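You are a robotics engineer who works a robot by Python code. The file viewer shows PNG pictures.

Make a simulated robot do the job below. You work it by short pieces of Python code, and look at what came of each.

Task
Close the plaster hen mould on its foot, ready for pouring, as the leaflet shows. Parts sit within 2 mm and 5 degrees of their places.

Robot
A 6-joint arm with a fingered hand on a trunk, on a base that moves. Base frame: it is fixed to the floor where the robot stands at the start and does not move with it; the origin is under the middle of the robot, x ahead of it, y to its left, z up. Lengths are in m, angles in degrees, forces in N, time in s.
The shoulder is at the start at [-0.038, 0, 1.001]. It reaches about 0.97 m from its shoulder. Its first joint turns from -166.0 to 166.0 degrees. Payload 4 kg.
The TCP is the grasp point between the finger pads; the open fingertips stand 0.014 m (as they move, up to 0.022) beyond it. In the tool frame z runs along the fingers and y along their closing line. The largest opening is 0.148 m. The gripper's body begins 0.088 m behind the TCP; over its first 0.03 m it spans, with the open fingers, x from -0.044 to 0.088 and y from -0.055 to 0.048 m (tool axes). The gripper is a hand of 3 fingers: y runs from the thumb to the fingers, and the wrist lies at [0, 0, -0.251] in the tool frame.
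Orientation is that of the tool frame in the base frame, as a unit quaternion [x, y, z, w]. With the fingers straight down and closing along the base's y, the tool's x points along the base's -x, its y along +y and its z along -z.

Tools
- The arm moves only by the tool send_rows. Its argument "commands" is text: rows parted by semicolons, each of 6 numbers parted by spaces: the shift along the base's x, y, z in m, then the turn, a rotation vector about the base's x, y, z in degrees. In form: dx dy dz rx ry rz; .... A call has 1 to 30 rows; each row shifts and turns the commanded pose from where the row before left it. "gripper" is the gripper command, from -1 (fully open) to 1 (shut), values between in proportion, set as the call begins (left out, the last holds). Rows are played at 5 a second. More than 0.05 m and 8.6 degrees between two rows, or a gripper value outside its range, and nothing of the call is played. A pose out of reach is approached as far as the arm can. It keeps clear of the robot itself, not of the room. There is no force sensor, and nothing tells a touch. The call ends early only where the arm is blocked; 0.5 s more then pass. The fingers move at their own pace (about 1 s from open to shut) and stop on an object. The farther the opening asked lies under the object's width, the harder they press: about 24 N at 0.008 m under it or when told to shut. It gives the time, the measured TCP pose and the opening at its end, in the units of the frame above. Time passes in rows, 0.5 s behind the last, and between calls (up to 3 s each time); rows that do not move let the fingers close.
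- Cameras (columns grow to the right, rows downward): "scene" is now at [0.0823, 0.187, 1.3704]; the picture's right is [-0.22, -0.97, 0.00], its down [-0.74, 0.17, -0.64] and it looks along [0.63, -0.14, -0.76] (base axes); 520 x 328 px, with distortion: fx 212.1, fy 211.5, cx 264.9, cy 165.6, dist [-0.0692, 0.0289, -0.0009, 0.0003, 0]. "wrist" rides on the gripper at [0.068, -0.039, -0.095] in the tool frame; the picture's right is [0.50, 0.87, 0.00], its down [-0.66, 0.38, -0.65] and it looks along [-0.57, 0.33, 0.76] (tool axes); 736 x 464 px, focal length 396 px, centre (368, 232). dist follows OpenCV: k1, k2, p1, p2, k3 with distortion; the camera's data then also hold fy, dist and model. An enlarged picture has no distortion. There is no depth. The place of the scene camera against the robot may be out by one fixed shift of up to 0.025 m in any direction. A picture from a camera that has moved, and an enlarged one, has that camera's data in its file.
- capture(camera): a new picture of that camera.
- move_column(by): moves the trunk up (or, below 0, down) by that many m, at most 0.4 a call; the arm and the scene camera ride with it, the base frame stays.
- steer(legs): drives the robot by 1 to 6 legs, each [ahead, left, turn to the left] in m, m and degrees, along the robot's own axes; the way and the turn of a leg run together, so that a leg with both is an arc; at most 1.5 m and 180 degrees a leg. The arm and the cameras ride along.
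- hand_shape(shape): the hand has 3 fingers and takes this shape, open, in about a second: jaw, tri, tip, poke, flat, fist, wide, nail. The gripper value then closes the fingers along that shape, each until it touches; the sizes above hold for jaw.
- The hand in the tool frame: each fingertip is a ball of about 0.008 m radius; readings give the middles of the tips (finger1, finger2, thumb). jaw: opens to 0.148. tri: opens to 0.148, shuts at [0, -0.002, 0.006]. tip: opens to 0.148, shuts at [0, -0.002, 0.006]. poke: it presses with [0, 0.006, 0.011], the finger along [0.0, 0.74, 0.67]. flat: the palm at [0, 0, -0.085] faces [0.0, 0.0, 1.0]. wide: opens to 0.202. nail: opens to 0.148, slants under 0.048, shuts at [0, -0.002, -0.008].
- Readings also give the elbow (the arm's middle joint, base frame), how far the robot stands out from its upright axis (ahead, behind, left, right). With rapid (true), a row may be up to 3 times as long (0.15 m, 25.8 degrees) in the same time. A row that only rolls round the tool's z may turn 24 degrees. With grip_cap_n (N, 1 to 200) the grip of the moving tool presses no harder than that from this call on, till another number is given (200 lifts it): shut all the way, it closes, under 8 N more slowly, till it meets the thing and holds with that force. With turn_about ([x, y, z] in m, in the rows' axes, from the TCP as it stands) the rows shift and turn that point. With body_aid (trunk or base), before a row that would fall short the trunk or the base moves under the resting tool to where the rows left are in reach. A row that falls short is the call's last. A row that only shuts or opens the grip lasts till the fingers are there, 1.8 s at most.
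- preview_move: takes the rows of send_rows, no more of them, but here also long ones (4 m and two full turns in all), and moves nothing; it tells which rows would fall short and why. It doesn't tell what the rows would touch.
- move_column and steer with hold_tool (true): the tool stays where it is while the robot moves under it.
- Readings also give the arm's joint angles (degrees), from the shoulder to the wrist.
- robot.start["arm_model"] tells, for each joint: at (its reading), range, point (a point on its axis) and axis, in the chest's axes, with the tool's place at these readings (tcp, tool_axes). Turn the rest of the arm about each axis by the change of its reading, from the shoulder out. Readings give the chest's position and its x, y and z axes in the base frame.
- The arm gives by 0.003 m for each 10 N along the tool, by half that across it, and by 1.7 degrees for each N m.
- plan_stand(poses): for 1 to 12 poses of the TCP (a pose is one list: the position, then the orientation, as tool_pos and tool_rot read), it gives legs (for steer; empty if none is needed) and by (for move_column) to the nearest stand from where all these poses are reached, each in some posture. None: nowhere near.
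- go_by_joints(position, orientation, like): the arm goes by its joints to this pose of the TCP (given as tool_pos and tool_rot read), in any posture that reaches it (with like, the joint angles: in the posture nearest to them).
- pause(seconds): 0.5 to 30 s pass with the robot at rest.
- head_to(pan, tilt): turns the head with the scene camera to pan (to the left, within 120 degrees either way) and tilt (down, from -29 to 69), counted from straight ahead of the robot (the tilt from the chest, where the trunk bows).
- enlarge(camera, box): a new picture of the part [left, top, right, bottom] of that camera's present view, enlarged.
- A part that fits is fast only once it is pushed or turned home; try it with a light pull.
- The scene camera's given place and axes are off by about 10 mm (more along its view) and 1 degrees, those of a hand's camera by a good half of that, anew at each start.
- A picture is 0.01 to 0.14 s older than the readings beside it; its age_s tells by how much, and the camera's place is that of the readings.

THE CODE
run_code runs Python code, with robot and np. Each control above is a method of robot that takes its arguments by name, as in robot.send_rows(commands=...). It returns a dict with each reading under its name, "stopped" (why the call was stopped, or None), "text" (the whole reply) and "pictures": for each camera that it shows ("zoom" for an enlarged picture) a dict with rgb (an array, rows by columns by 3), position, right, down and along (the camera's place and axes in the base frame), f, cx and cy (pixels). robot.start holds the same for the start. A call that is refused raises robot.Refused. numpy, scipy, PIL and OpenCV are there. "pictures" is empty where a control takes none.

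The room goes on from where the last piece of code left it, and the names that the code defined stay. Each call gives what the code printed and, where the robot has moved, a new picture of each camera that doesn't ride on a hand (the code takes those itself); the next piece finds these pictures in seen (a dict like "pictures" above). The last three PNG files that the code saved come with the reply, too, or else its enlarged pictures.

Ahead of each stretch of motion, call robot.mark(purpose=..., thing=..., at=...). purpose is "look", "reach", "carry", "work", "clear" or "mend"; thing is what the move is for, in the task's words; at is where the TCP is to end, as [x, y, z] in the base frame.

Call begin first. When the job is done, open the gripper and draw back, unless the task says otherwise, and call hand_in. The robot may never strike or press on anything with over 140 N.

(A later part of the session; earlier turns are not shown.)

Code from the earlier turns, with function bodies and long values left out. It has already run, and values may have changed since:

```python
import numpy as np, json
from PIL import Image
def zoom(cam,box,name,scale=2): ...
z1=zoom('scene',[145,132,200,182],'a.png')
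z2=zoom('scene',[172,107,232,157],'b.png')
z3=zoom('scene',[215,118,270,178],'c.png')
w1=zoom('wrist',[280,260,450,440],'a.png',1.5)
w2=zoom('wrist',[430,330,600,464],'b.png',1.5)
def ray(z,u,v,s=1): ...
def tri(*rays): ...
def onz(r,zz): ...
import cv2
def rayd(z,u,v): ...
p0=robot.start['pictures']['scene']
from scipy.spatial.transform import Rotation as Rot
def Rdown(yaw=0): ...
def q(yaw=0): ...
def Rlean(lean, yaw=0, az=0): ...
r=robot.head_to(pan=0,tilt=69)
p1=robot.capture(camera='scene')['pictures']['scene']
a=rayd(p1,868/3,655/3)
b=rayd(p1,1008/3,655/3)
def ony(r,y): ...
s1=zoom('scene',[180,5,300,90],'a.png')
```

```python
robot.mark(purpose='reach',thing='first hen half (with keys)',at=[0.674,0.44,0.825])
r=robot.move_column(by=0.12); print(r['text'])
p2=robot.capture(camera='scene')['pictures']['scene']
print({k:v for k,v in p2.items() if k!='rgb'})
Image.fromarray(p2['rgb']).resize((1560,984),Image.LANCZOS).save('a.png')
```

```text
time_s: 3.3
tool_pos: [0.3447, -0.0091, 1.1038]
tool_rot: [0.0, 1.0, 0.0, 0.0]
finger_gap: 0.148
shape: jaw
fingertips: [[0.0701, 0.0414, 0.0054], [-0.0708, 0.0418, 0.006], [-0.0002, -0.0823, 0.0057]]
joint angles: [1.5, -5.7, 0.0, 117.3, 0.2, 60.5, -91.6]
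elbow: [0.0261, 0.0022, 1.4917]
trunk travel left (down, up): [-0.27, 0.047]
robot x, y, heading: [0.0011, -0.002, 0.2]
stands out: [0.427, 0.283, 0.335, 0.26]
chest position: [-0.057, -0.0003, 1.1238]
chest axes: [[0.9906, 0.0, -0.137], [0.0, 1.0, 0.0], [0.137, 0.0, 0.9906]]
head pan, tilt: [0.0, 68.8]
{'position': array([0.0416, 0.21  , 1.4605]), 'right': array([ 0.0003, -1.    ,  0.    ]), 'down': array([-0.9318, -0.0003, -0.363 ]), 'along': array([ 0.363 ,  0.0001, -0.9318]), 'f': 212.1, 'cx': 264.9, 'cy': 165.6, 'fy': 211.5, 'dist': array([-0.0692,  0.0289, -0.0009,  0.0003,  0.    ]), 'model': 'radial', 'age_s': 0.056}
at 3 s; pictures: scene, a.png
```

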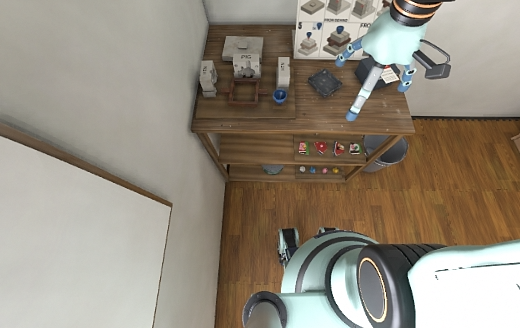

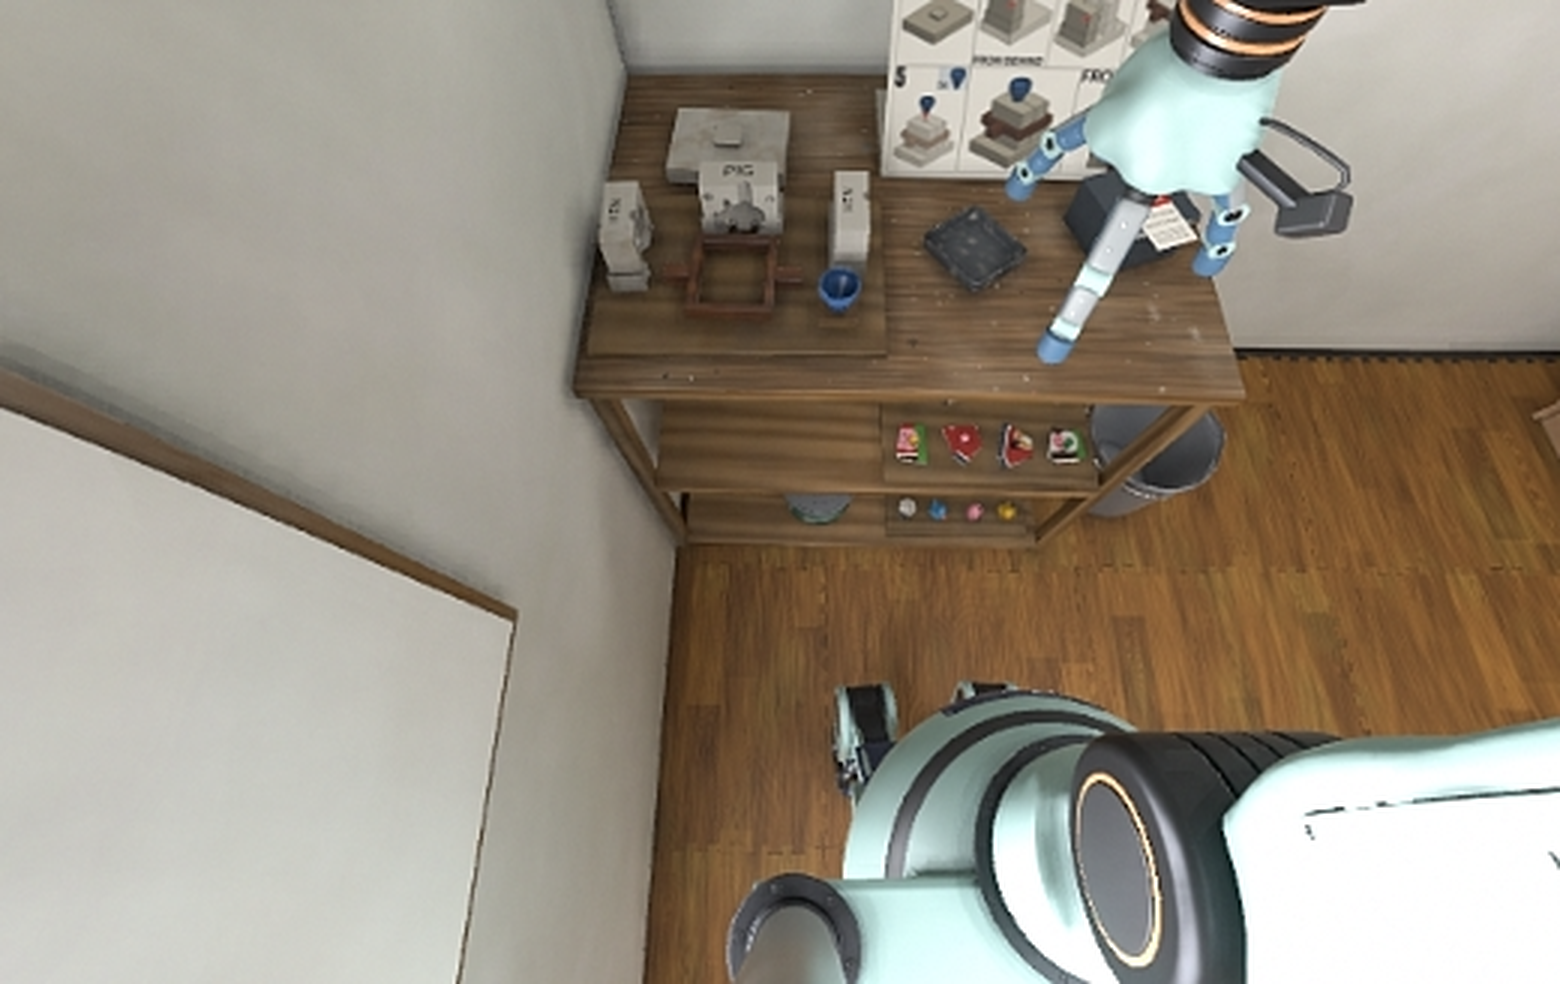

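```python
a=rayd(p2,868/3,685/3);b=rayd(p2,990/3,683/3)
for zz in [.4,.45,.5,.55]: print(zz,onz(a,zz),onz(b,zz))
for zz in [.6,.7,.8,.9,1.0]: print('torso',zz,onz(rayd(p2,1020/3,690/3),zz))
print('bench',onz(rayd(p2,574/3,390/3),0.755),onz(rayd(p2,1243/3,396/3),0.755))
s3=zoom('scene',[192,28,298,112],'a.png')
zoom('scene',[350,52,410,92],'b.png')
wb=robot.capture(camera='wrist')['pictures']['wrist']
Image.fromarray(wb['rgb']).save('c.png')
r=robot.plan_stand(poses=[[0.887,0.305,0.85]+q(0)]); print(r['text'])
```

```text
0.4 [0.1278 0.0917 0.4   ] [ 0.1294 -0.1069  0.4   ]
0.45 [0.1237 0.0973 0.45  ] [ 0.1253 -0.0919  0.45  ]
0.5 [0.1197 0.1029 0.5   ] [ 0.1212 -0.077   0.5   ]
0.55 [0.1156 0.1085 0.55  ] [ 0.117 -0.062  0.55 ]
torso 0.6 [ 0.1034 -0.086   0.6   ]
torso 0.7 [ 0.0963 -0.0516  0.7   ]
torso 0.8 [ 0.0891 -0.0172  0.8   ]
torso 0.9 [0.0819 0.0172 0.9   ]
torso 1.0 [0.0747 0.0516 1.    ]
bench [0.4641 0.4941 0.755 ] [ 0.4581 -0.3762  0.755 ]
legs: [[0.9, 0.9, 0.0], [0.0, 0.0, 15.0]]
by: 0.0
at 3 s; pictures: scene, a.png, b.png, c.png
```

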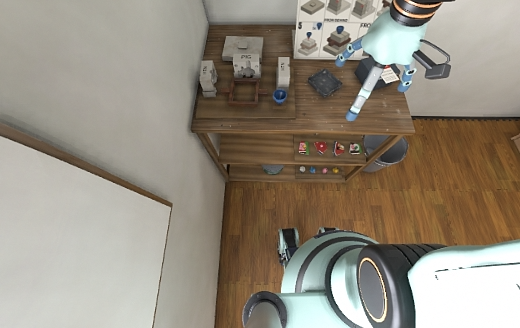

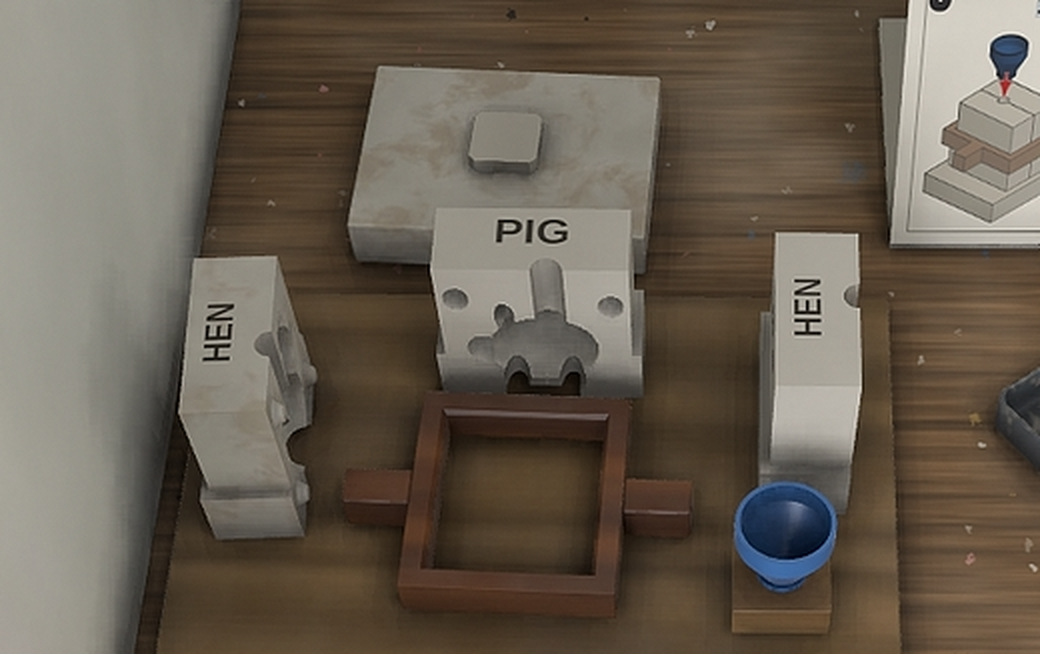

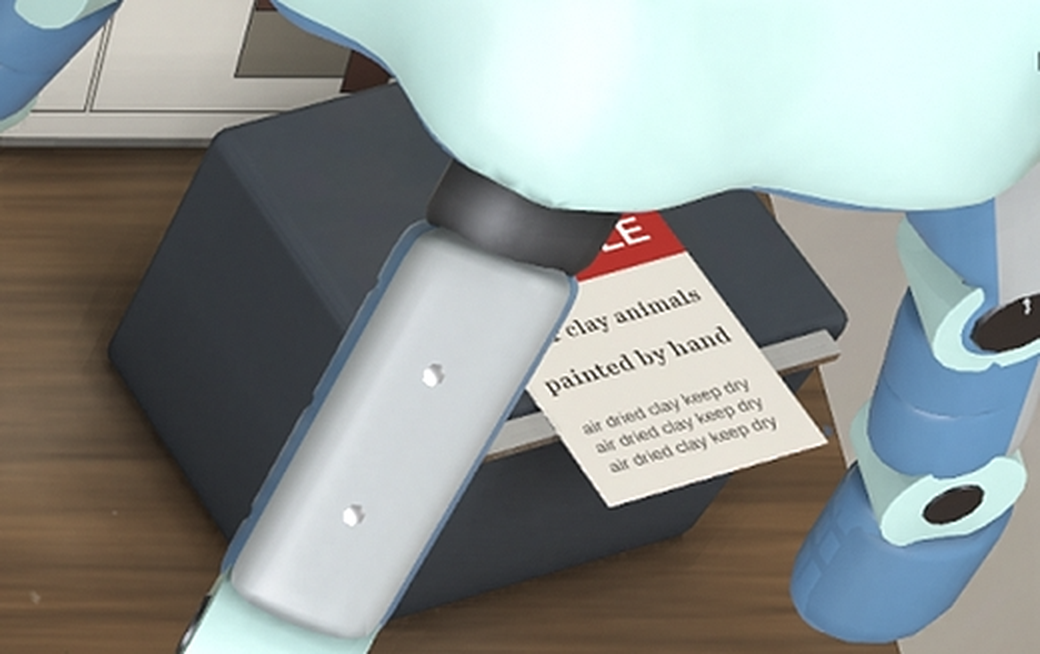

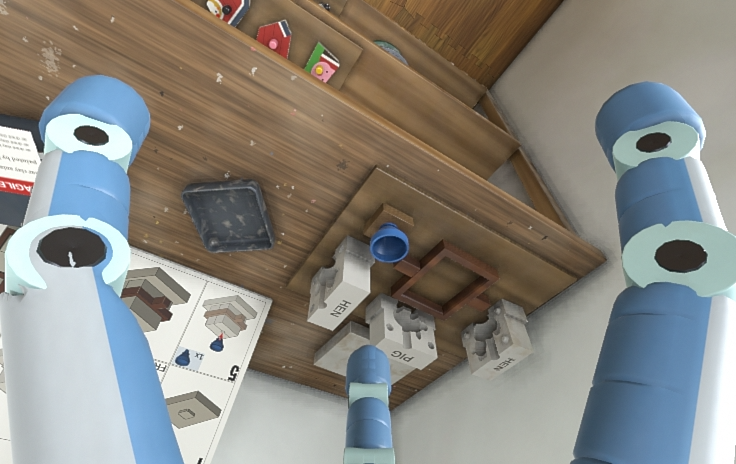

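```python
wb1=robot.enlarge(camera='wrist',box=[295,195,445,385])['pictures']['zoom']
wb2=robot.enlarge(camera='wrist',box=[385,235,545,385])['pictures']['zoom']
r=robot.steer(legs=[[0.28,0.10,0]]); print(r['text'])
p3=robot.capture(camera='scene')['pictures']['scene']
print({k:v for k,v in p3.items() if k!='rgb'})
Image.fromarray(p3['rgb']).resize((1560,984),Image.LANCZOS).save('a.png')
wc=robot.capture(camera='wrist')['pictures']['wrist']
Image.fromarray(wc['rgb']).save('c.png')
```

```text
time_s: 9.6
tool_pos: [0.5295, 0.0568, 1.1043]
tool_rot: [0.0, 1.0, 0.0, 0.0]
finger_gap: 0.148
shape: jaw
fingertips: [[0.0701, 0.0414, 0.0054], [-0.0708, 0.0418, 0.006], [-0.0002, -0.0823, 0.0057]]
joint angles: [1.5, -5.8, 0.0, 117.2, 0.2, 60.6, -91.6]
elbow: [0.2111, 0.0676, 1.4915]
trunk travel left (down, up): [-0.269, 0.047]
robot x, y, heading: [0.1809, 0.0649, 0.1]
stands out: [0.428, 0.282, 0.335, 0.26]
chest position: [0.1276, 0.0657, 1.1232]
chest axes: [[0.9904, 0.0, -0.138], [0.0, 1.0, 0.0], [0.138, 0.0, 0.9904]]
head pan, tilt: [0.0, 68.8]
stopped in leg 1: the robot was blocked (the scanner: something stands in the base's way); the commanded pose is now the measured one
{'position': array([0.2272, 0.2751, 1.4605]), 'right': array([ 0.0003, -1.    ,  0.    ]), 'down': array([-0.9322, -0.0003, -0.362 ]), 'along': array([ 0.362 ,  0.0001, -0.9322]), 'f': 212.1, 'cx': 264.9, 'cy': 165.6, 'fy': 211.5, 'dist': array([-0.0692,  0.0289, -0.0009,  0.0003,  0.    ]), 'model': 'radial', 'age_s': 0.043}
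at 10 s; pictures: scene, a.png, c.png
```

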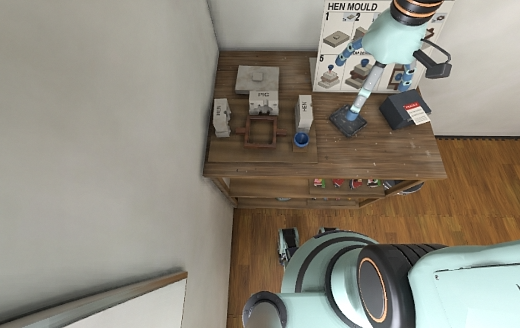

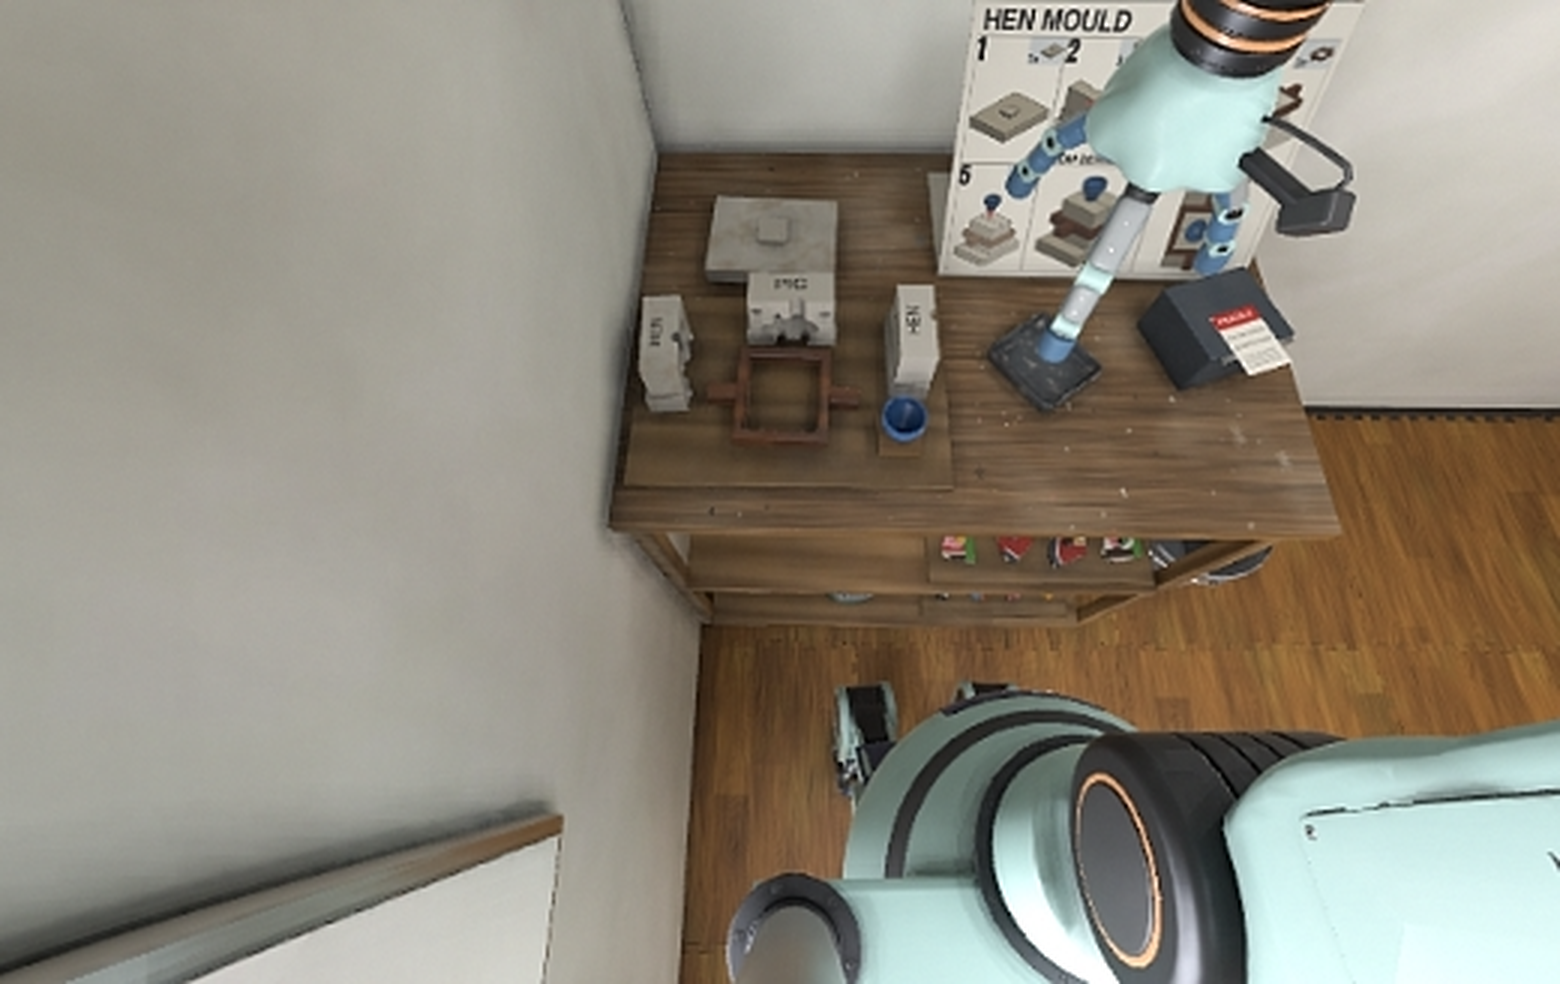

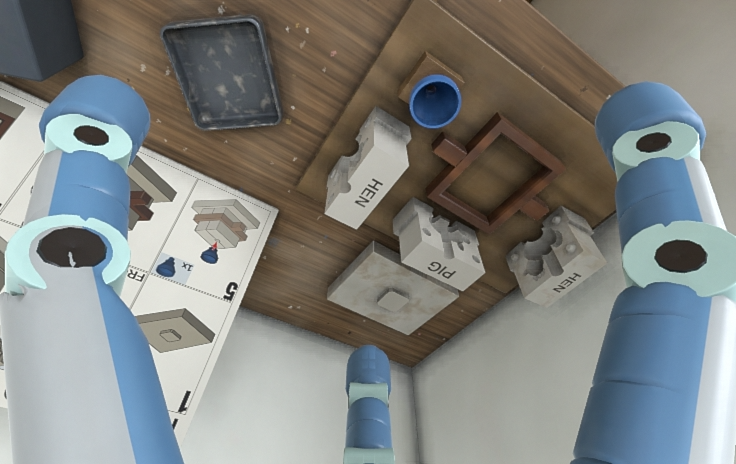

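```python
import time,pickle
PICS={}
LAST=r
def mosaic(cam,box,Z,name=None):
    W,H=(736,464) if cam=='wrist' else (520,328)
    tw,th=W/Z,H/Z
    l,t,rr,b=box
    nx=max(1,int(np.ceil((rr-l-4)/(tw-4)-1e-6)));ny=max(1,int(np.ceil((b-t-4)/(th-4)-1e-6)))
    xs=np.linspace(l,max(l,rr-tw),nx);ys=np.linspace(t,max(t,b-th),ny)
    tiles=[]
    for y in ys:
        for x in xs:
            bx=[int(round(x)),int(round(y)),int(round(x)+round(tw)),int(round(y)+round(th))]
            bx[2]=min(bx[2],W);bx[3]=min(bx[3],H)
            tiles.append(robot.enlarge(camera=cam,box=bx)['pictures']['zoom'])
    f=float(np.median([z['f'] for z in tiles]))
    x0=min(-z['cx']/z['f'] for z in tiles);x1=max((z['rgb'].shape[1]-1-z['cx'])/z['f'] for z in tiles)
    y0=min(-z['cy']/z['f'] for z in tiles);y1=max((z['rgb'].shape[0]-1-z['cy'])/z['f'] for z in tiles)
    cx,cy=-x0*f,-y0*f; w=int((x1-x0)*f)+1;h=int((y1-y0)*f)+1
    acc=np.zeros((h,w,3),np.float32);ws=np.zeros((h,w),np.float32)
    for z in tiles:
        s=f/z['f'];M=np.array([[s,0,cx-s*z['cx']],[0,s,cy-s*z['cy']]])
        hh,ww=z['rgb'].shape[:2]
        wt=np.minimum.outer(np.minimum(np.arange(hh),np.arange(hh)[::-1]),np.minimum(np.arange(ww),np.arange(ww)[::-1])).astype(np.float32).clip(0,12)**2+1e-3
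        a=cv2.warpAffine(z['rgb'].astype(np.float32),M,(w,h),flags=cv2.INTER_CUBIC,borderMode=cv2.BORDER_REPLICATE)
        m=cv2.warpAffine(wt,M,(w,h),flags=cv2.INTER_LINEAR)
        acc+=a*m[...,None];ws+=m
    img=(acc/np.maximum(ws,1e-6)[...,None]).clip(0,255).astype(np.uint8)
    z=tiles[0]
    out=dict(rgb=img,f=f,cx=cx,cy=cy,cam=cam,**{k:np.array(z[k],float) for k in('position','right','down','along')})
    out['tool_pos']=np.array(LAST['tool_pos']);out['tool_rot']=np.array(LAST['tool_rot']);out['tips']=np.array(LAST['fingertips'])
    if name: PICS[name]=out
    return out
t=time.time()
m=mosaic('wrist',[310,40,620,350],4,'w_c');print(m['rgb'].shape,m['f'],time.time()-t)
Image.fromarray(m['rgb']).save('a.png')
m=mosaic('scene',[205,58,325,158],6,'s_c');print(m['rgb'].shape,m['f'],time.time()-t)
Image.fromarray(m['rgb']).resize((m['rgb'].shape[1]*2,m['rgb'].shape[0]*2),Image.LANCZOS).save('b.png')
print(m['position'],PICS['w_c']['position'],PICS['w_c']['along'])
```

```text
(1240, 1240, 3) 1584.0 6.390171051025391
(594, 721, 3) 1231.35 10.626545906066895
[0.2272 0.2751 1.4605] [0.4622 0.0179 1.1992] [ 0.5667  0.3268 -0.7563]
at 10 s; pictures: a.png, b.png
```

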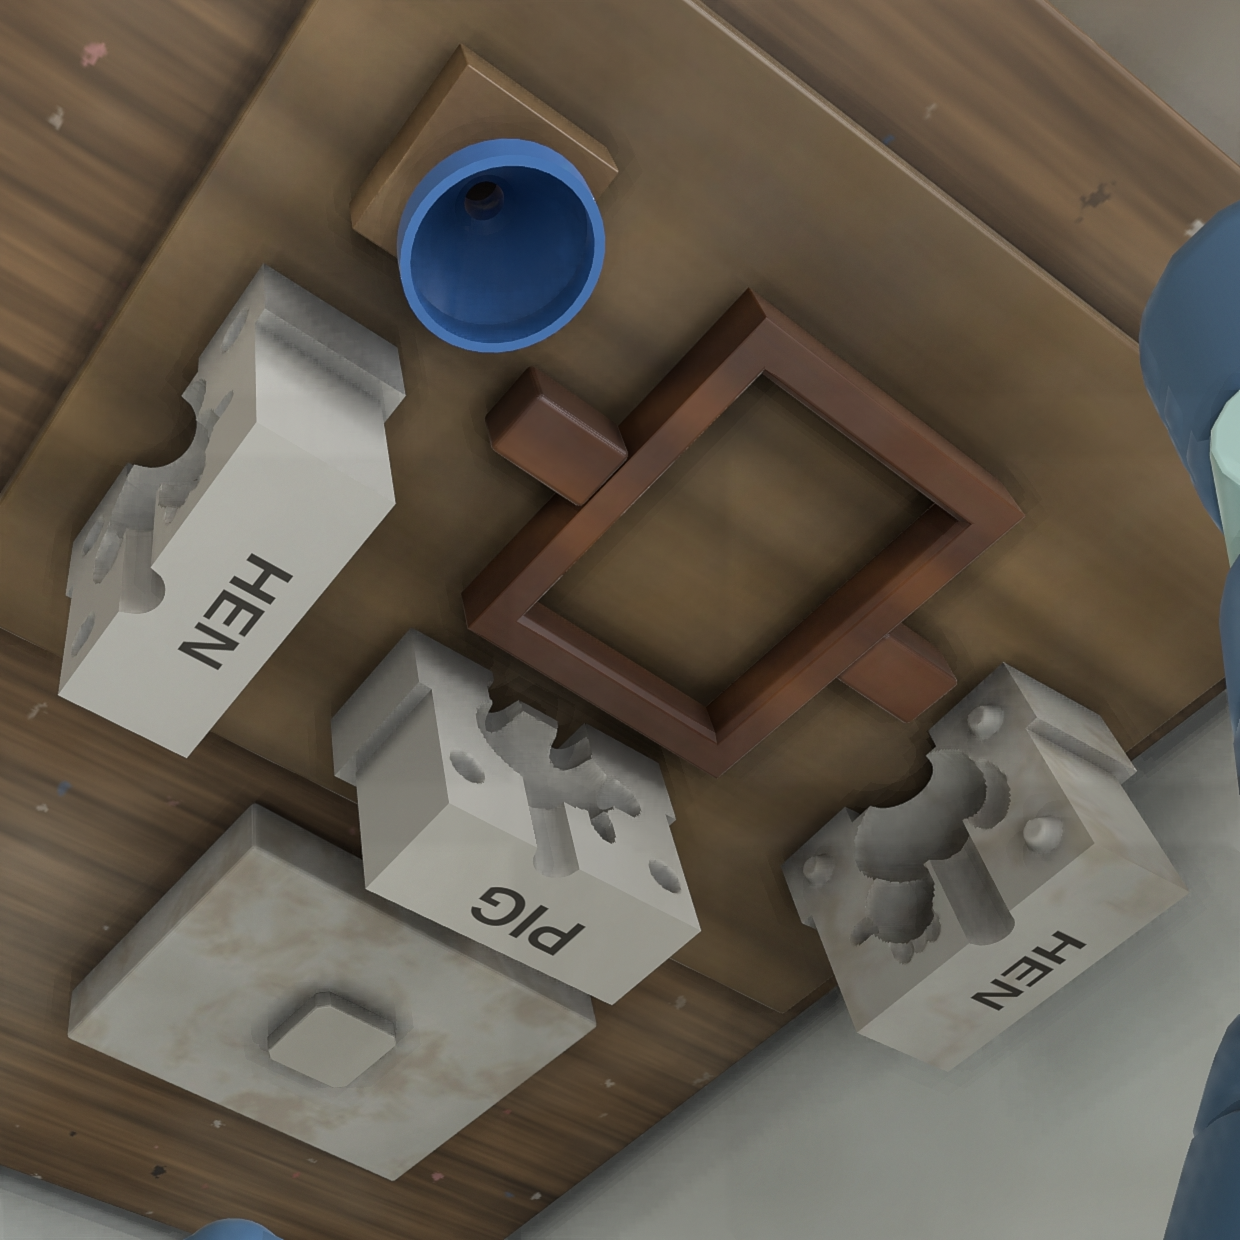

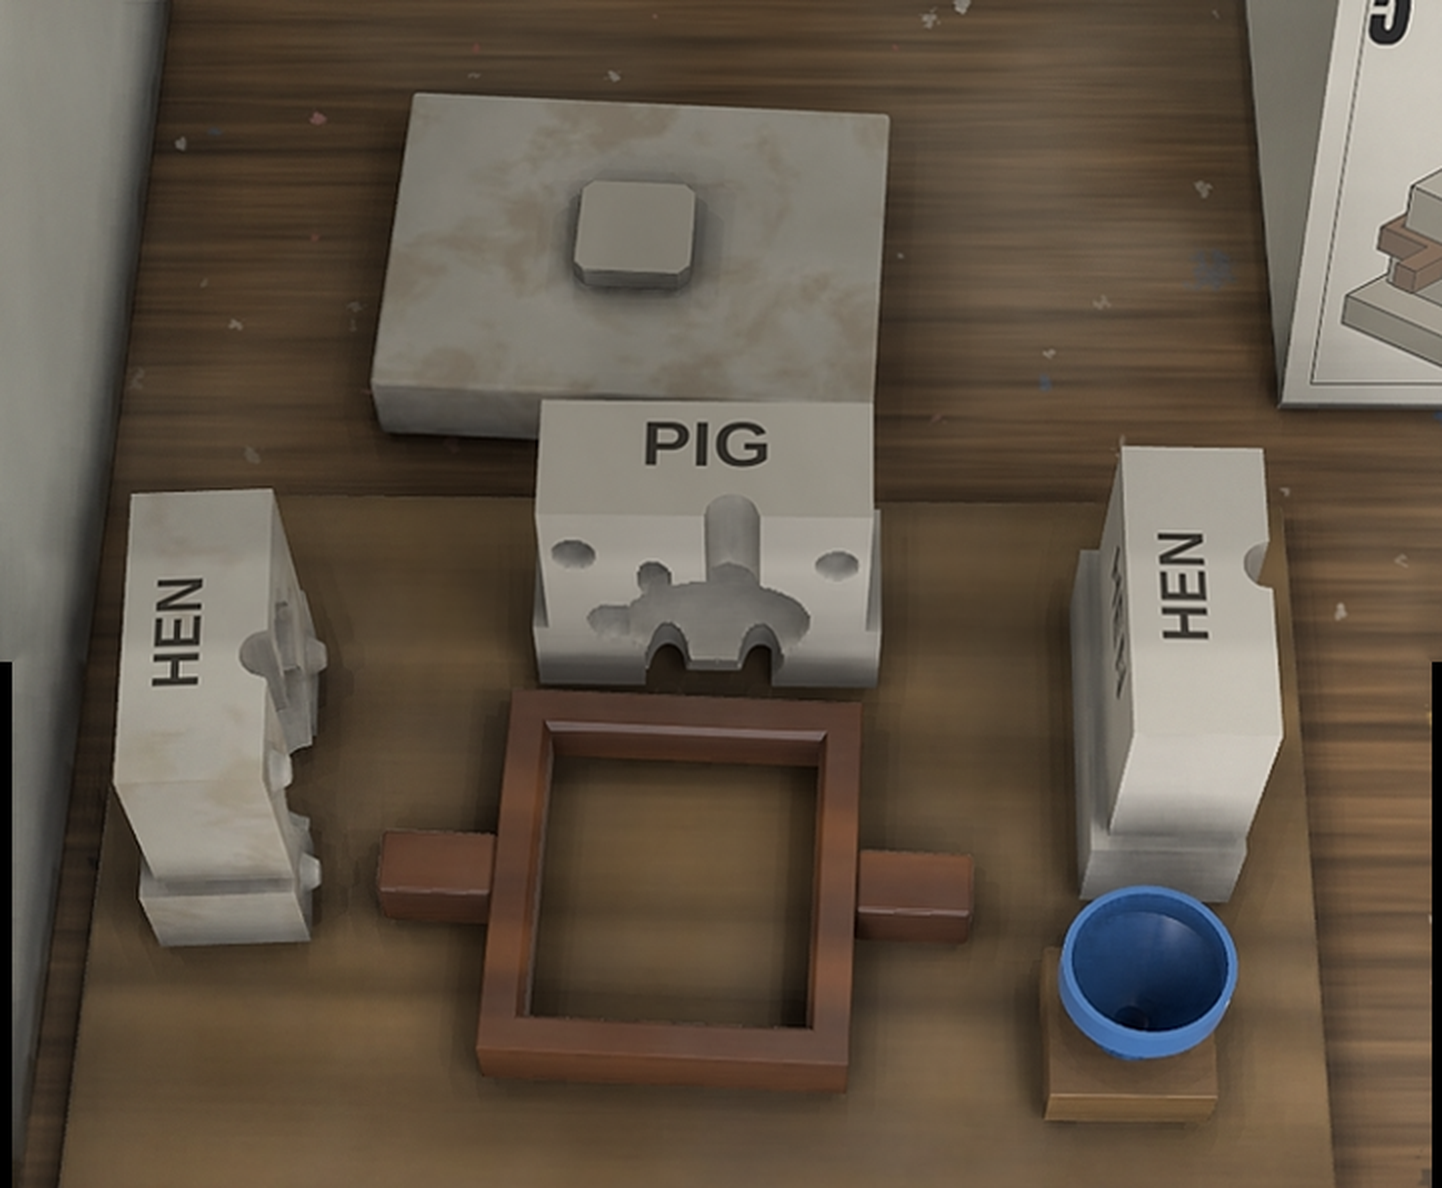

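```python
from scipy.optimize import least_squares
for n,z,c in [('z1',z1,'scene'),('z2',z2,'scene'),('z3',z3,'scene'),('s1',s1,'scene'),('s3',s3,'scene'),('w1',w1,'wrist'),('w2',w2,'wrist'),('wb1',wb1,'wrist'),('wb2',wb2,'wrist')]:
    PICS[n]=dict(z,cam=c)
GROUP={'z1':'s0','z2':'s0','z3':'s0','w1':'w0','w2':'w0','wb1':'wb','wb2':'wb'}
PAR=dict(wrx=0,wry=0,wrz=0,wtx=0,wty=0,wtz=0,srx=0,sry=0,srz=0,stx=0,sty=0,stz=0,sbx=0,sby=0,sbz=0,wf=0,sf=0,
 zb=.763,L=.104,T=.044,H=.085,Lb=.112,Tb=.048,Hb=.03,
 Ax=.675,Ay=.411,Aa=0,Bx=.683,By=.112,Ba=0,Px=.715,Py=.28,Pa=-90,
 Fx=.887,Fy=.305,Fa=-3,Fl=.132,Fw=.175,Fz=.777,zt=.755,Kl=.04,Kw=.04,Kh=.008,Kc=.005,Kx=0,Ky=0,
 Rx=.63,Ry=.29,Ra=-4,Rl=.13,Rw=.114,Rh=.021,Il=.11,Iw=.094,Gl=.018,Gw=.174,Gh=.021,Jl=.106,Jw=.09)
PRI=dict(wrx=.012,wry=.012,wrz=.012,wtx=.005,wty=.005,wtz=.006,srx=.02,sry=.02,srz=.02,stx=.008,sty=.008,stz=.012,sbx=.015,sby=.015,sbz=.015,wf=.002,sf=.002)
def campose(n,P):
    z=PICS[n];R=np.array([z['right'],z['down'],z['along']],float).T
    U,_,Vt=np.linalg.svd(R);R=U@Vt
    c=z['cam'][0];o=np.array(z['position'],float)+R@np.array([P[c+'tx'],P[c+'ty'],P[c+'tz']])
    if c=='s': o=o+np.array([P['sbx'],P['sby'],P['sbz']])
    R=R@Rot.from_rotvec([P[c+'rx'],P[c+'ry'],P[c+'rz']]).as_matrix()
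    g=GROUP.get(n,n)
    if g+'_x' in P:
        o=o+np.array([P[g+'_x'],P[g+'_y'],P[g+'_z']]);R=Rot.from_rotvec([P[g+'_a'],P[g+'_b'],P[g+'_c']]).as_matrix()@R
    return o,R,z['f']*(1+P[c+'f']),z['cx'],z['cy']
def proj(n,X,P=None,cp=None):
    o,R,f,cx,cy=cp or campose(n,P or PAR)
    Y=(np.atleast_2d(X)-o)@R
    return np.c_[cx+f*Y[:,0]/Y[:,2],cy+f*Y[:,1]/Y[:,2]]
def cray(n,u,v,s=1,P=None):
    o,R,f,cx,cy=campose(n,P or PAR);u=(u+.5)/s-.5;v=(v+.5)/s-.5
    d=R@np.array([(u-cx)/f,(v-cy)/f,1]);return o,d/np.linalg.norm(d)
def addpose(g,sp=.0004,sr=.0008):
    for k in 'xyz': PAR.setdefault(g+'_'+k,0.);PRI[g+'_'+k]=sp
    for k in 'abc': PAR.setdefault(g+'_'+k,0.);PRI[g+'_'+k]=sr
def frame(P,o,z0):
    R=Rot.from_euler('xyz',[P.get(o+'r',0),P.get(o+'p',0),P[o+'a']],degrees=True).as_matrix()
    t=np.array([P[o+'x'],P[o+'y'],z0+P.get(o+'dz',0)])
    return lambda X:np.array(X,float)@R.T+t
# half: local x along length, face at y=0 looking to -y, body at +y
def pts(P):
    D={}
    for o in 'ABP':
        F=frame(P,o,P['zb'])
        for e,s in(('f',1),('n',-1)):
            D[o+'tf'+e]=F([s*P['L']/2,0,P['H']]);D[o+'tb'+e]=F([s*P['L']/2,P['T'],P['H']])
            D[o+'bf'+e]=F([s*P['Lb']/2,0,0]);D[o+'bb'+e]=F([s*P['Lb']/2,P['Tb'],0])
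    F=frame(P,'F',0);G=frame(P,'R',P['zb'])
    for e,s in(('F',1),('N',-1)):
        for l,t in(('L',1),('R',-1)):
            D['Ft'+e+l]=F([s*P['Fl']/2,t*P['Fw']/2,P['Fz']]);D['Fb'+e+l]=F([s*P['Fl']/2,t*P['Fw']/2,P['zt']])
            D['Rt'+e+l]=G([s*P['Rl']/2,t*P['Rw']/2,P['Rh']]);D['Rb'+e+l]=G([s*P['Rl']/2,t*P['Rw']/2,0]);D['Ri'+e+l]=G([s*P['Il']/2,t*P['Iw']/2,P['Rh']])
    return D
OBS={'s_c':(2,dict(Atbf=(131,493),Atff=(273,489),Atfn=(266,779),Atbn=(114,782),Abfn=(310,941),Abbn=(161,946),Btbf=(1122,448),Btff=(1263,449),Btfn=(1282,737),Btbn=(1134,735),Bbfn=(1228,901),
  FtFL=(414,93),FtFR=(890,114),FtNL=(371,383),FbNL=(383,431),RtFL=(513,689),RtFR=(862,702),RtNL=(477,1048),RtNR=(848,1065),RbNR=(845,1092),RiFL=(545,719),RiFR=(829,731),RiNL=(515,1017),RiNR=(812,1029),Ptbn=(541,401),Ptbf=(871,403),Ptfn=(535,513),Ptff=(874,518))),
 'w_c':(1,dict(Atff=(859,1032),Atfn=(1094,843),Atbn=(1187,891),Atbf=(948,1071),Abfn=(1004,662),Abbn=(1101,715),Btff=(59,694),Btfn=(256,420),Btbn=(395,502),Btbf=(187,757),Bbfn=(265,264),Bbbn=(399,348),
  FtFR=(68,1036),FtFL=(394,1180),FtNL=(596,1025),FtNR=(254,846),FbNR=(254,802),RtNR=(768,317),RtNL=(1024,514),RtFL=(721,777),RtFR=(468,628),RbNR=(750,288),RiNR=(763,369),RiNL=(972,524),RiFL=(718,745),RiFR=(518,621),Ptff=(450,803),Ptfn=(700,930),Ptbn=(612,1004),Ptbf=(365,888))),
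 'z1':(2,dict(Atff=(442,82),Atfn=(427,336),Atbn=(254,371),Atbf=(283,108),Abfn=(540,556),Abbn=(366,591))),
 'z2':(2,dict(FtFR=(737,62),FtFL=(247,110),FtNL=(207,353),Ptfn=(346,384),Ptbn=(351,289),Ptbf=(699,241),RtFL=(369,592))),
 'z3':(2,dict(Btbf=(446,74),Btff=(566,59),Btfn=(609,251),Btbn=(482,268),Bbfn=(625,440),RtFR=(272,337))),
 'w1':(1.5,dict(Btff=(285,550),Btfn=(446,403),Btbf=(402,584),Bbfn=(472,152),RtFR=(669,403),RtFL=(905,492),FtFR=(327,648),RbNR=(909,166))),
 'w2':(1.5,dict(Atff=(414,626),Atfn=(680,486),Atbn=(801,523),Atbf=(525,656),Abfn=(595,169),Abbn=(717,212),Ptfn=(211,553),Ptbn=(108,606),RtNL=(595,86))),
 's3':(2,dict(FtFL=(378,66),FtFR=(660,77),FtNL=(348,225),Atbf=(193,257),Atff=(277,256),Atbn=(179,413),Btbf=(775,233),Btff=(858,234),Btfn=(862,385),Btbn=(774,384),Ptbn=(435,208),Ptbf=(630,210),RbNR=(615,618),Abfn=(305,536)))}
def solve(resfun,free,loss='soft_l1',verbose=True):
    x0=np.array([PAR[k] for k in free],float)
    def fun(x):
        P=dict(PAR);P.update(zip(free,x))
        return np.r_[resfun(P),[P[k]/PRI[k] for k in free if k in PRI]]
    sc=np.array([0.2 if (k[-1] in 'arp' and '_' not in k and k[0].isupper()) else .001 for k in free])
    s=least_squares(fun,x0,x_scale=sc,loss=loss,f_scale=1.5)
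    PAR.update(zip(free,map(float,s.x)))
    C=np.linalg.pinv((s.jac*sc).T@(s.jac*sc));sd=np.sqrt(np.diag(C))*sc
    if verbose: print('; '.join(f'{k}={PAR[k]:.4f}±{e:.4f}' for k,e in zip(free,sd) if '_' not in k))
    return s
def respts(P):
    D=pts(P);out=[]
    for n,(s,ob) in OBS.items():
        uv=(np.array(list(ob.values()),float)+.5)/s-.5
        out.append(((proj(n,np.array([D[k] for k in ob]),P)-uv)/1.0).ravel())
    return np.concatenate(out)
for g in['s0','w0','wb','s1','s3','s_c','w_c']: addpose(g)
free=[k for k in PAR if k not in('Hb','Kl','Kw','Kh','Kc','Kx','Ky','Gl','Gw','Gh','Jl','Jw')]
s=solve(respts,free);rr=respts(PAR);print(np.sqrt(np.mean(rr**2)),np.abs(rr).max())
```

```text
wrx=0.0065±0.0017; wry=0.0096±0.0026; wrz=-0.0125±0.0024; wtx=0.0001±0.0048; wty=0.0005±0.0048; wtz=-0.0010±0.0057; srx=-0.0012±0.0022; sry=-0.0044±0.0027; srz=0.0116±0.0027; stx=-0.0003±0.0064; sty=0.0038±0.0037; stz=0.0025±0.0046; sbx=0.0000±0.0058; sby=-0.0009±0.0077; sbz=-0.0078±0.0070; wf=-0.0011±0.0021; sf=-0.0000±0.0019; zb=0.7676±0.0055; L=0.0999±0.0004; T=0.0417±0.0002; H=0.0843±0.0004; Lb=0.1107±0.0006; Tb=0.0469±0.0003; Ax=0.6589±0.0053; Ay=0.4077±0.0052; Aa=1.6796±0.2191; Bx=0.6688±0.0052; By=0.1157±0.0051; Ba=-1.9411±0.2066; Px=0.6973±0.0053; Py=0.2808±0.0052; Pa=-91.7056±0.2435; Fx=0.8654±0.0055; Fy=0.3041±0.0053; Fa=-4.3591±0.1988; Fl=0.1287±0.0007; Fw=0.1692±0.0007; Fz=0.7839±0.0056; zt=0.7598±0.0057; Rx=0.6155±0.0053; Ry=0.2912±0.0051; Ra=-3.5837±0.1929; Rl=0.1271±0.0005; Rw=0.1108±0.0005; Rh=0.0196±0.0004; Il=0.1049±0.0005; Iw=0.0896±0.0005
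0.6695824821972703 4.3247952896171
at 10 s; pictures: none, as the robot has not moved
```

```python
for n,p in(('p0',p0),('p1',p1),('p2',p2),('p3',p3)): PICS[n]=dict(p,cam='scene')
def crayd(n,u,v):
    z=PICS[n];o,R,f,cx,cy=campose(n,PAR)
    K=np.array([[z['f'],0,z['cx']],[0,z.get('fy',z['f']),z['cy']],[0,0,1]])
    m=cv2.undistortPoints(np.array([[[u,v]]],float),K,np.array(z.get('dist',np.zeros(5))))[0,0]
    d=R@np.array([m[0],m[1],1]);return o,d/np.linalg.norm(d)
k=lambda u:(u+.5)/3-.5
print('board corner',tri(crayd('p1',k(455),k(595)),crayd('p2',k(517),k(609)),crayd('p3',k(563),k(816))))
print('room corner at bench',tri(crayd('p2',k(627),k(72)),crayd('p3',k(658),k(152)),crayd('p0',k(491),k(324))))
for uv in[(508,1238),(835,990),(1140,745),(1222,690)]: print('wall/bench wrist',onz(cray('w_c',*uv),PAR['zt']))
for uv in[(168,5),(122,420),(15,1170)]: print('wall/bench scene',onz(cray('s_c',*uv,2),PAR['zt']))
for uv in[(700,630),(693,760),(682,980)]: print('wall/floor',onz(crayd('p3',k(uv[0]),k(uv[1])),0))
zoom('scene',[90,255,200,325],'a.png')
zoom('scene',[170,120,250,230],'b.png')
```

```text
board corner (array([0.1611, 0.4867, 0.8366]), np.float64(0.0013834202162196529))
room corner at bench (array([1.0522, 0.4799, 0.7641]), np.float64(0.0011333438736051283))
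wall/bench wrist [0.9743 0.48   0.7598]
wall/bench wrist [0.7596 0.4855 0.7598]
wall/bench wrist [0.6066 0.4841 0.7598]
wall/bench wrist [0.5752 0.4878 0.7598]
wall/bench scene [1.0072 0.4819 0.7598]
wall/bench scene [0.8138 0.4839 0.7598]
wall/bench scene [0.5294 0.4941 0.7598]
wall/floor [0.4648 0.5019 0.    ]
wall/floor [0.1864 0.5059 0.    ]
wall/floor [-0.2189  0.5113  0.    ]
at 10 s; pictures: a.png, b.png
```

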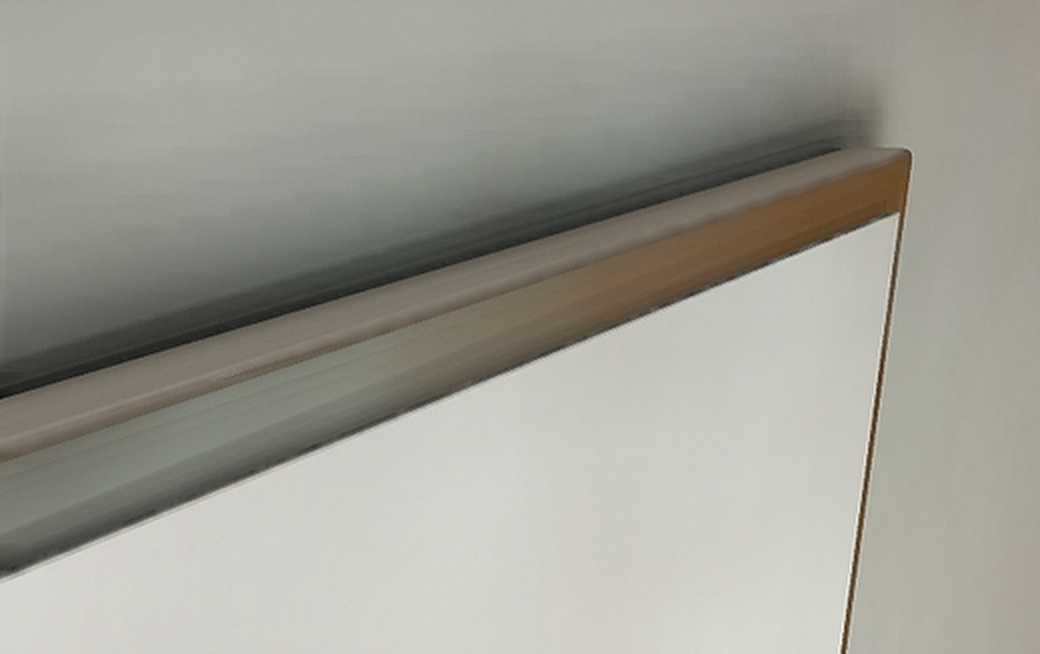

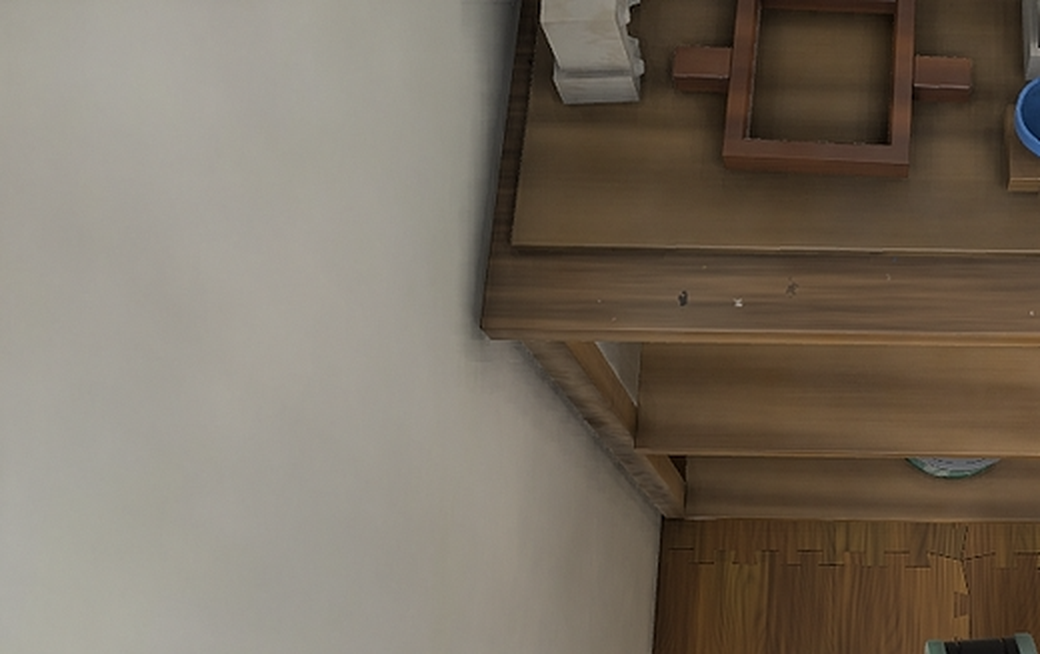

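```python
from PIL import ImageDraw
m=mosaic('wrist',[385,330,500,464],4,'w_c2');Image.fromarray(m['rgb']).save('a.png');print(m['rgb'].shape)
def rectify(n,o,ex,ey,w,h,res=.0002,P=None):
    xs=np.arange(int(w/res))*res;ys=np.arange(int(h/res))*res
    X=np.array(o)[None,None]+xs[None,:,None]*np.array(ex)+ys[:,None,None]*np.array(ey)
    uv=proj(n,X.reshape(-1,3),P).reshape(len(ys),len(xs),2).astype(np.float32)
    return cv2.remap(PICS[n]['rgb'],uv[...,0],uv[...,1],cv2.INTER_CUBIC)
def grid(im,res,x0,y0,sx=1,sy=-1,step=.01):
    im=Image.fromarray(im);d=ImageDraw.Draw(im,'RGBA')
    for i in range(-40,41):
        u=(i*step-x0)*sx/res
        if 0<=u<im.width: d.line([(u,0),(u,im.height)],fill=(255,0,0,60));d.text((u+2,2),f'{i*step*1000:.0f}',fill=(255,255,0))
        v=(i*step-y0)*sy/res
        if 0<=v<im.height: d.line([(0,v),(im.width,v)],fill=(255,0,0,60));d.text((2,v+2),f'{i*step*1000:.0f}',fill=(255,255,0))
    return np.array(im)
ims=[]
for o,n in(('A','w2'),('B','w1')):
    F=frame(PAR,o,PAR['zb']);o0=F([-.06,0,.09])
    ims.append(grid(rectify(n,o0,F([1,0,0])-F([0,0,0]),[0,0,-1],.12,.10),.0002,-.06,.09))
Image.fromarray(np.hstack(ims)).save('b.png')
im=Image.fromarray(p0['rgb']).resize((1560,984),Image.LANCZOS);d=ImageDraw.Draw(im)
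def projd(n,X):
    z=PICS[n];o,R,f,cx,cy=campose(n,PAR);K=np.array([[z['f'],0,z['cx']],[0,z['fy'],z['cy']],[0,0,1]])
    return cv2.projectPoints((np.atleast_2d(X)-o)@R,np.zeros(3),np.zeros(3),K,np.array(z['dist']))[0][:,0]
th=np.linspace(0,2*np.pi,60)
for dz,rad,c in[(.1,.048,'red'),(.18,.04,'blue'),(.251,.06,'yellow')]:
    uv=projd('p0',np.c_[.3455+rad*np.cos(th),-.0081+rad*np.sin(th),0*th+.9855+dz])*3+1
    d.line([tuple(x) for x in uv],fill=c)
for y in(0,.04,.05,.06,.07):
    u=projd('p0',[.3455,-.0081+y,.9855+.251])[0]*3+1;d.ellipse([u[0]-3,u[1]-3,u[0]+3,u[1]+3],fill='lime')
im.crop((800,0,1400,650)).resize((1200,1300)).save('c.png')
```

```text
(535, 736, 3)
at 10 s; pictures: a.png, b.png, c.png
```

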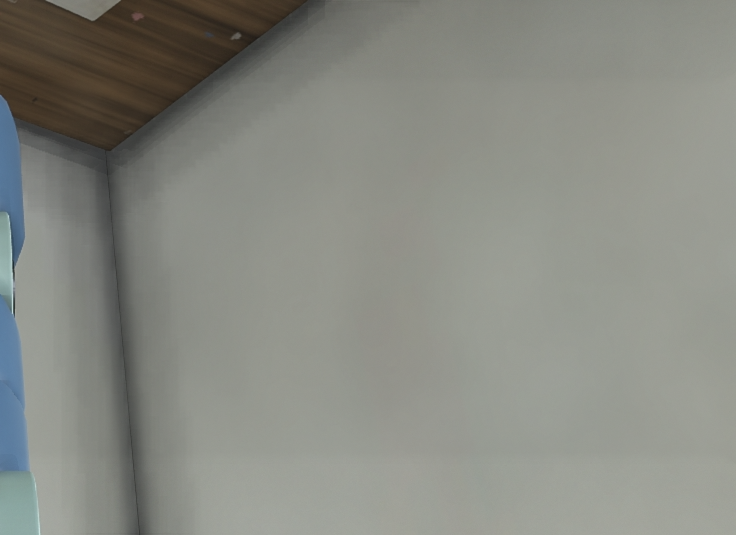

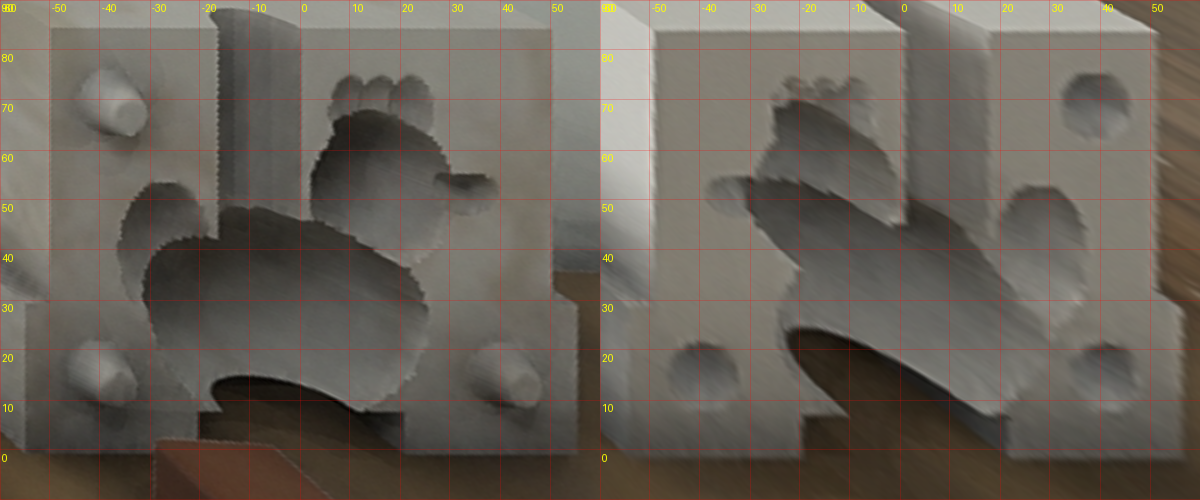

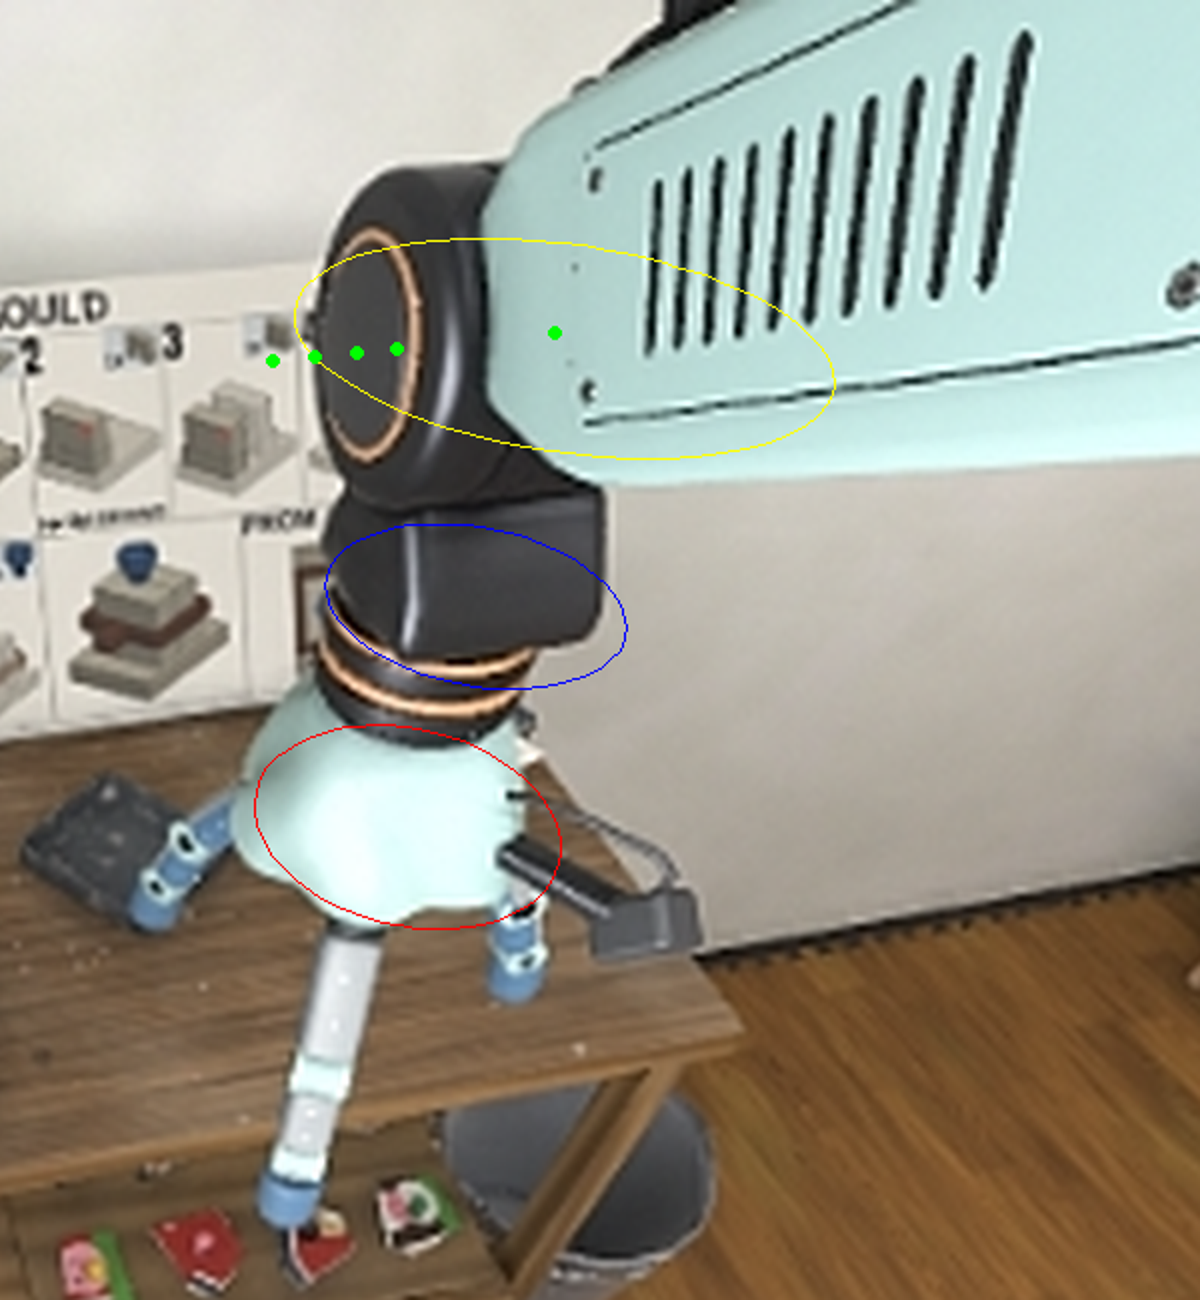

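```python
def tool2base(z,X): return Rot.from_quat(z['tool_rot']).apply(X)+z['tool_pos']
def sphere_outline(n,c,rad,P=None):
    o=campose(n,P or PAR)[0];d=c-o;D=np.linalg.norm(d);d/=D
    a=np.cross(d,[0.1,0.2,1]);a/=np.linalg.norm(a);b=np.cross(d,a)
    cc=c-d*rad**2/D;rr=rad*np.sqrt(1-rad**2/D**2);th=np.linspace(0,2*np.pi,50)
    return proj(n,cc+rr*(np.outer(np.cos(th),a)+np.outer(np.sin(th),b)),P)
m=mosaic('wrist',[0,0,736,464],2,'w_cfull')
im=Image.fromarray(m['rgb']);d=ImageDraw.Draw(im)
tips0=np.array([[.071,.041,.006],[-.071,.041,.006],[0,-.082,.006]])
for t in tips0:
    d.line([tuple(x) for x in sphere_outline('w_cfull',tool2base(m,t),.008)],fill='red')
im.save('a.png')
print(Rot.from_quat(m['tool_rot']).inv().apply(m['position']-m['tool_pos']))
```

```text
[ 0.0673 -0.0389 -0.0949]
at 10 s; pictures: a.png
```

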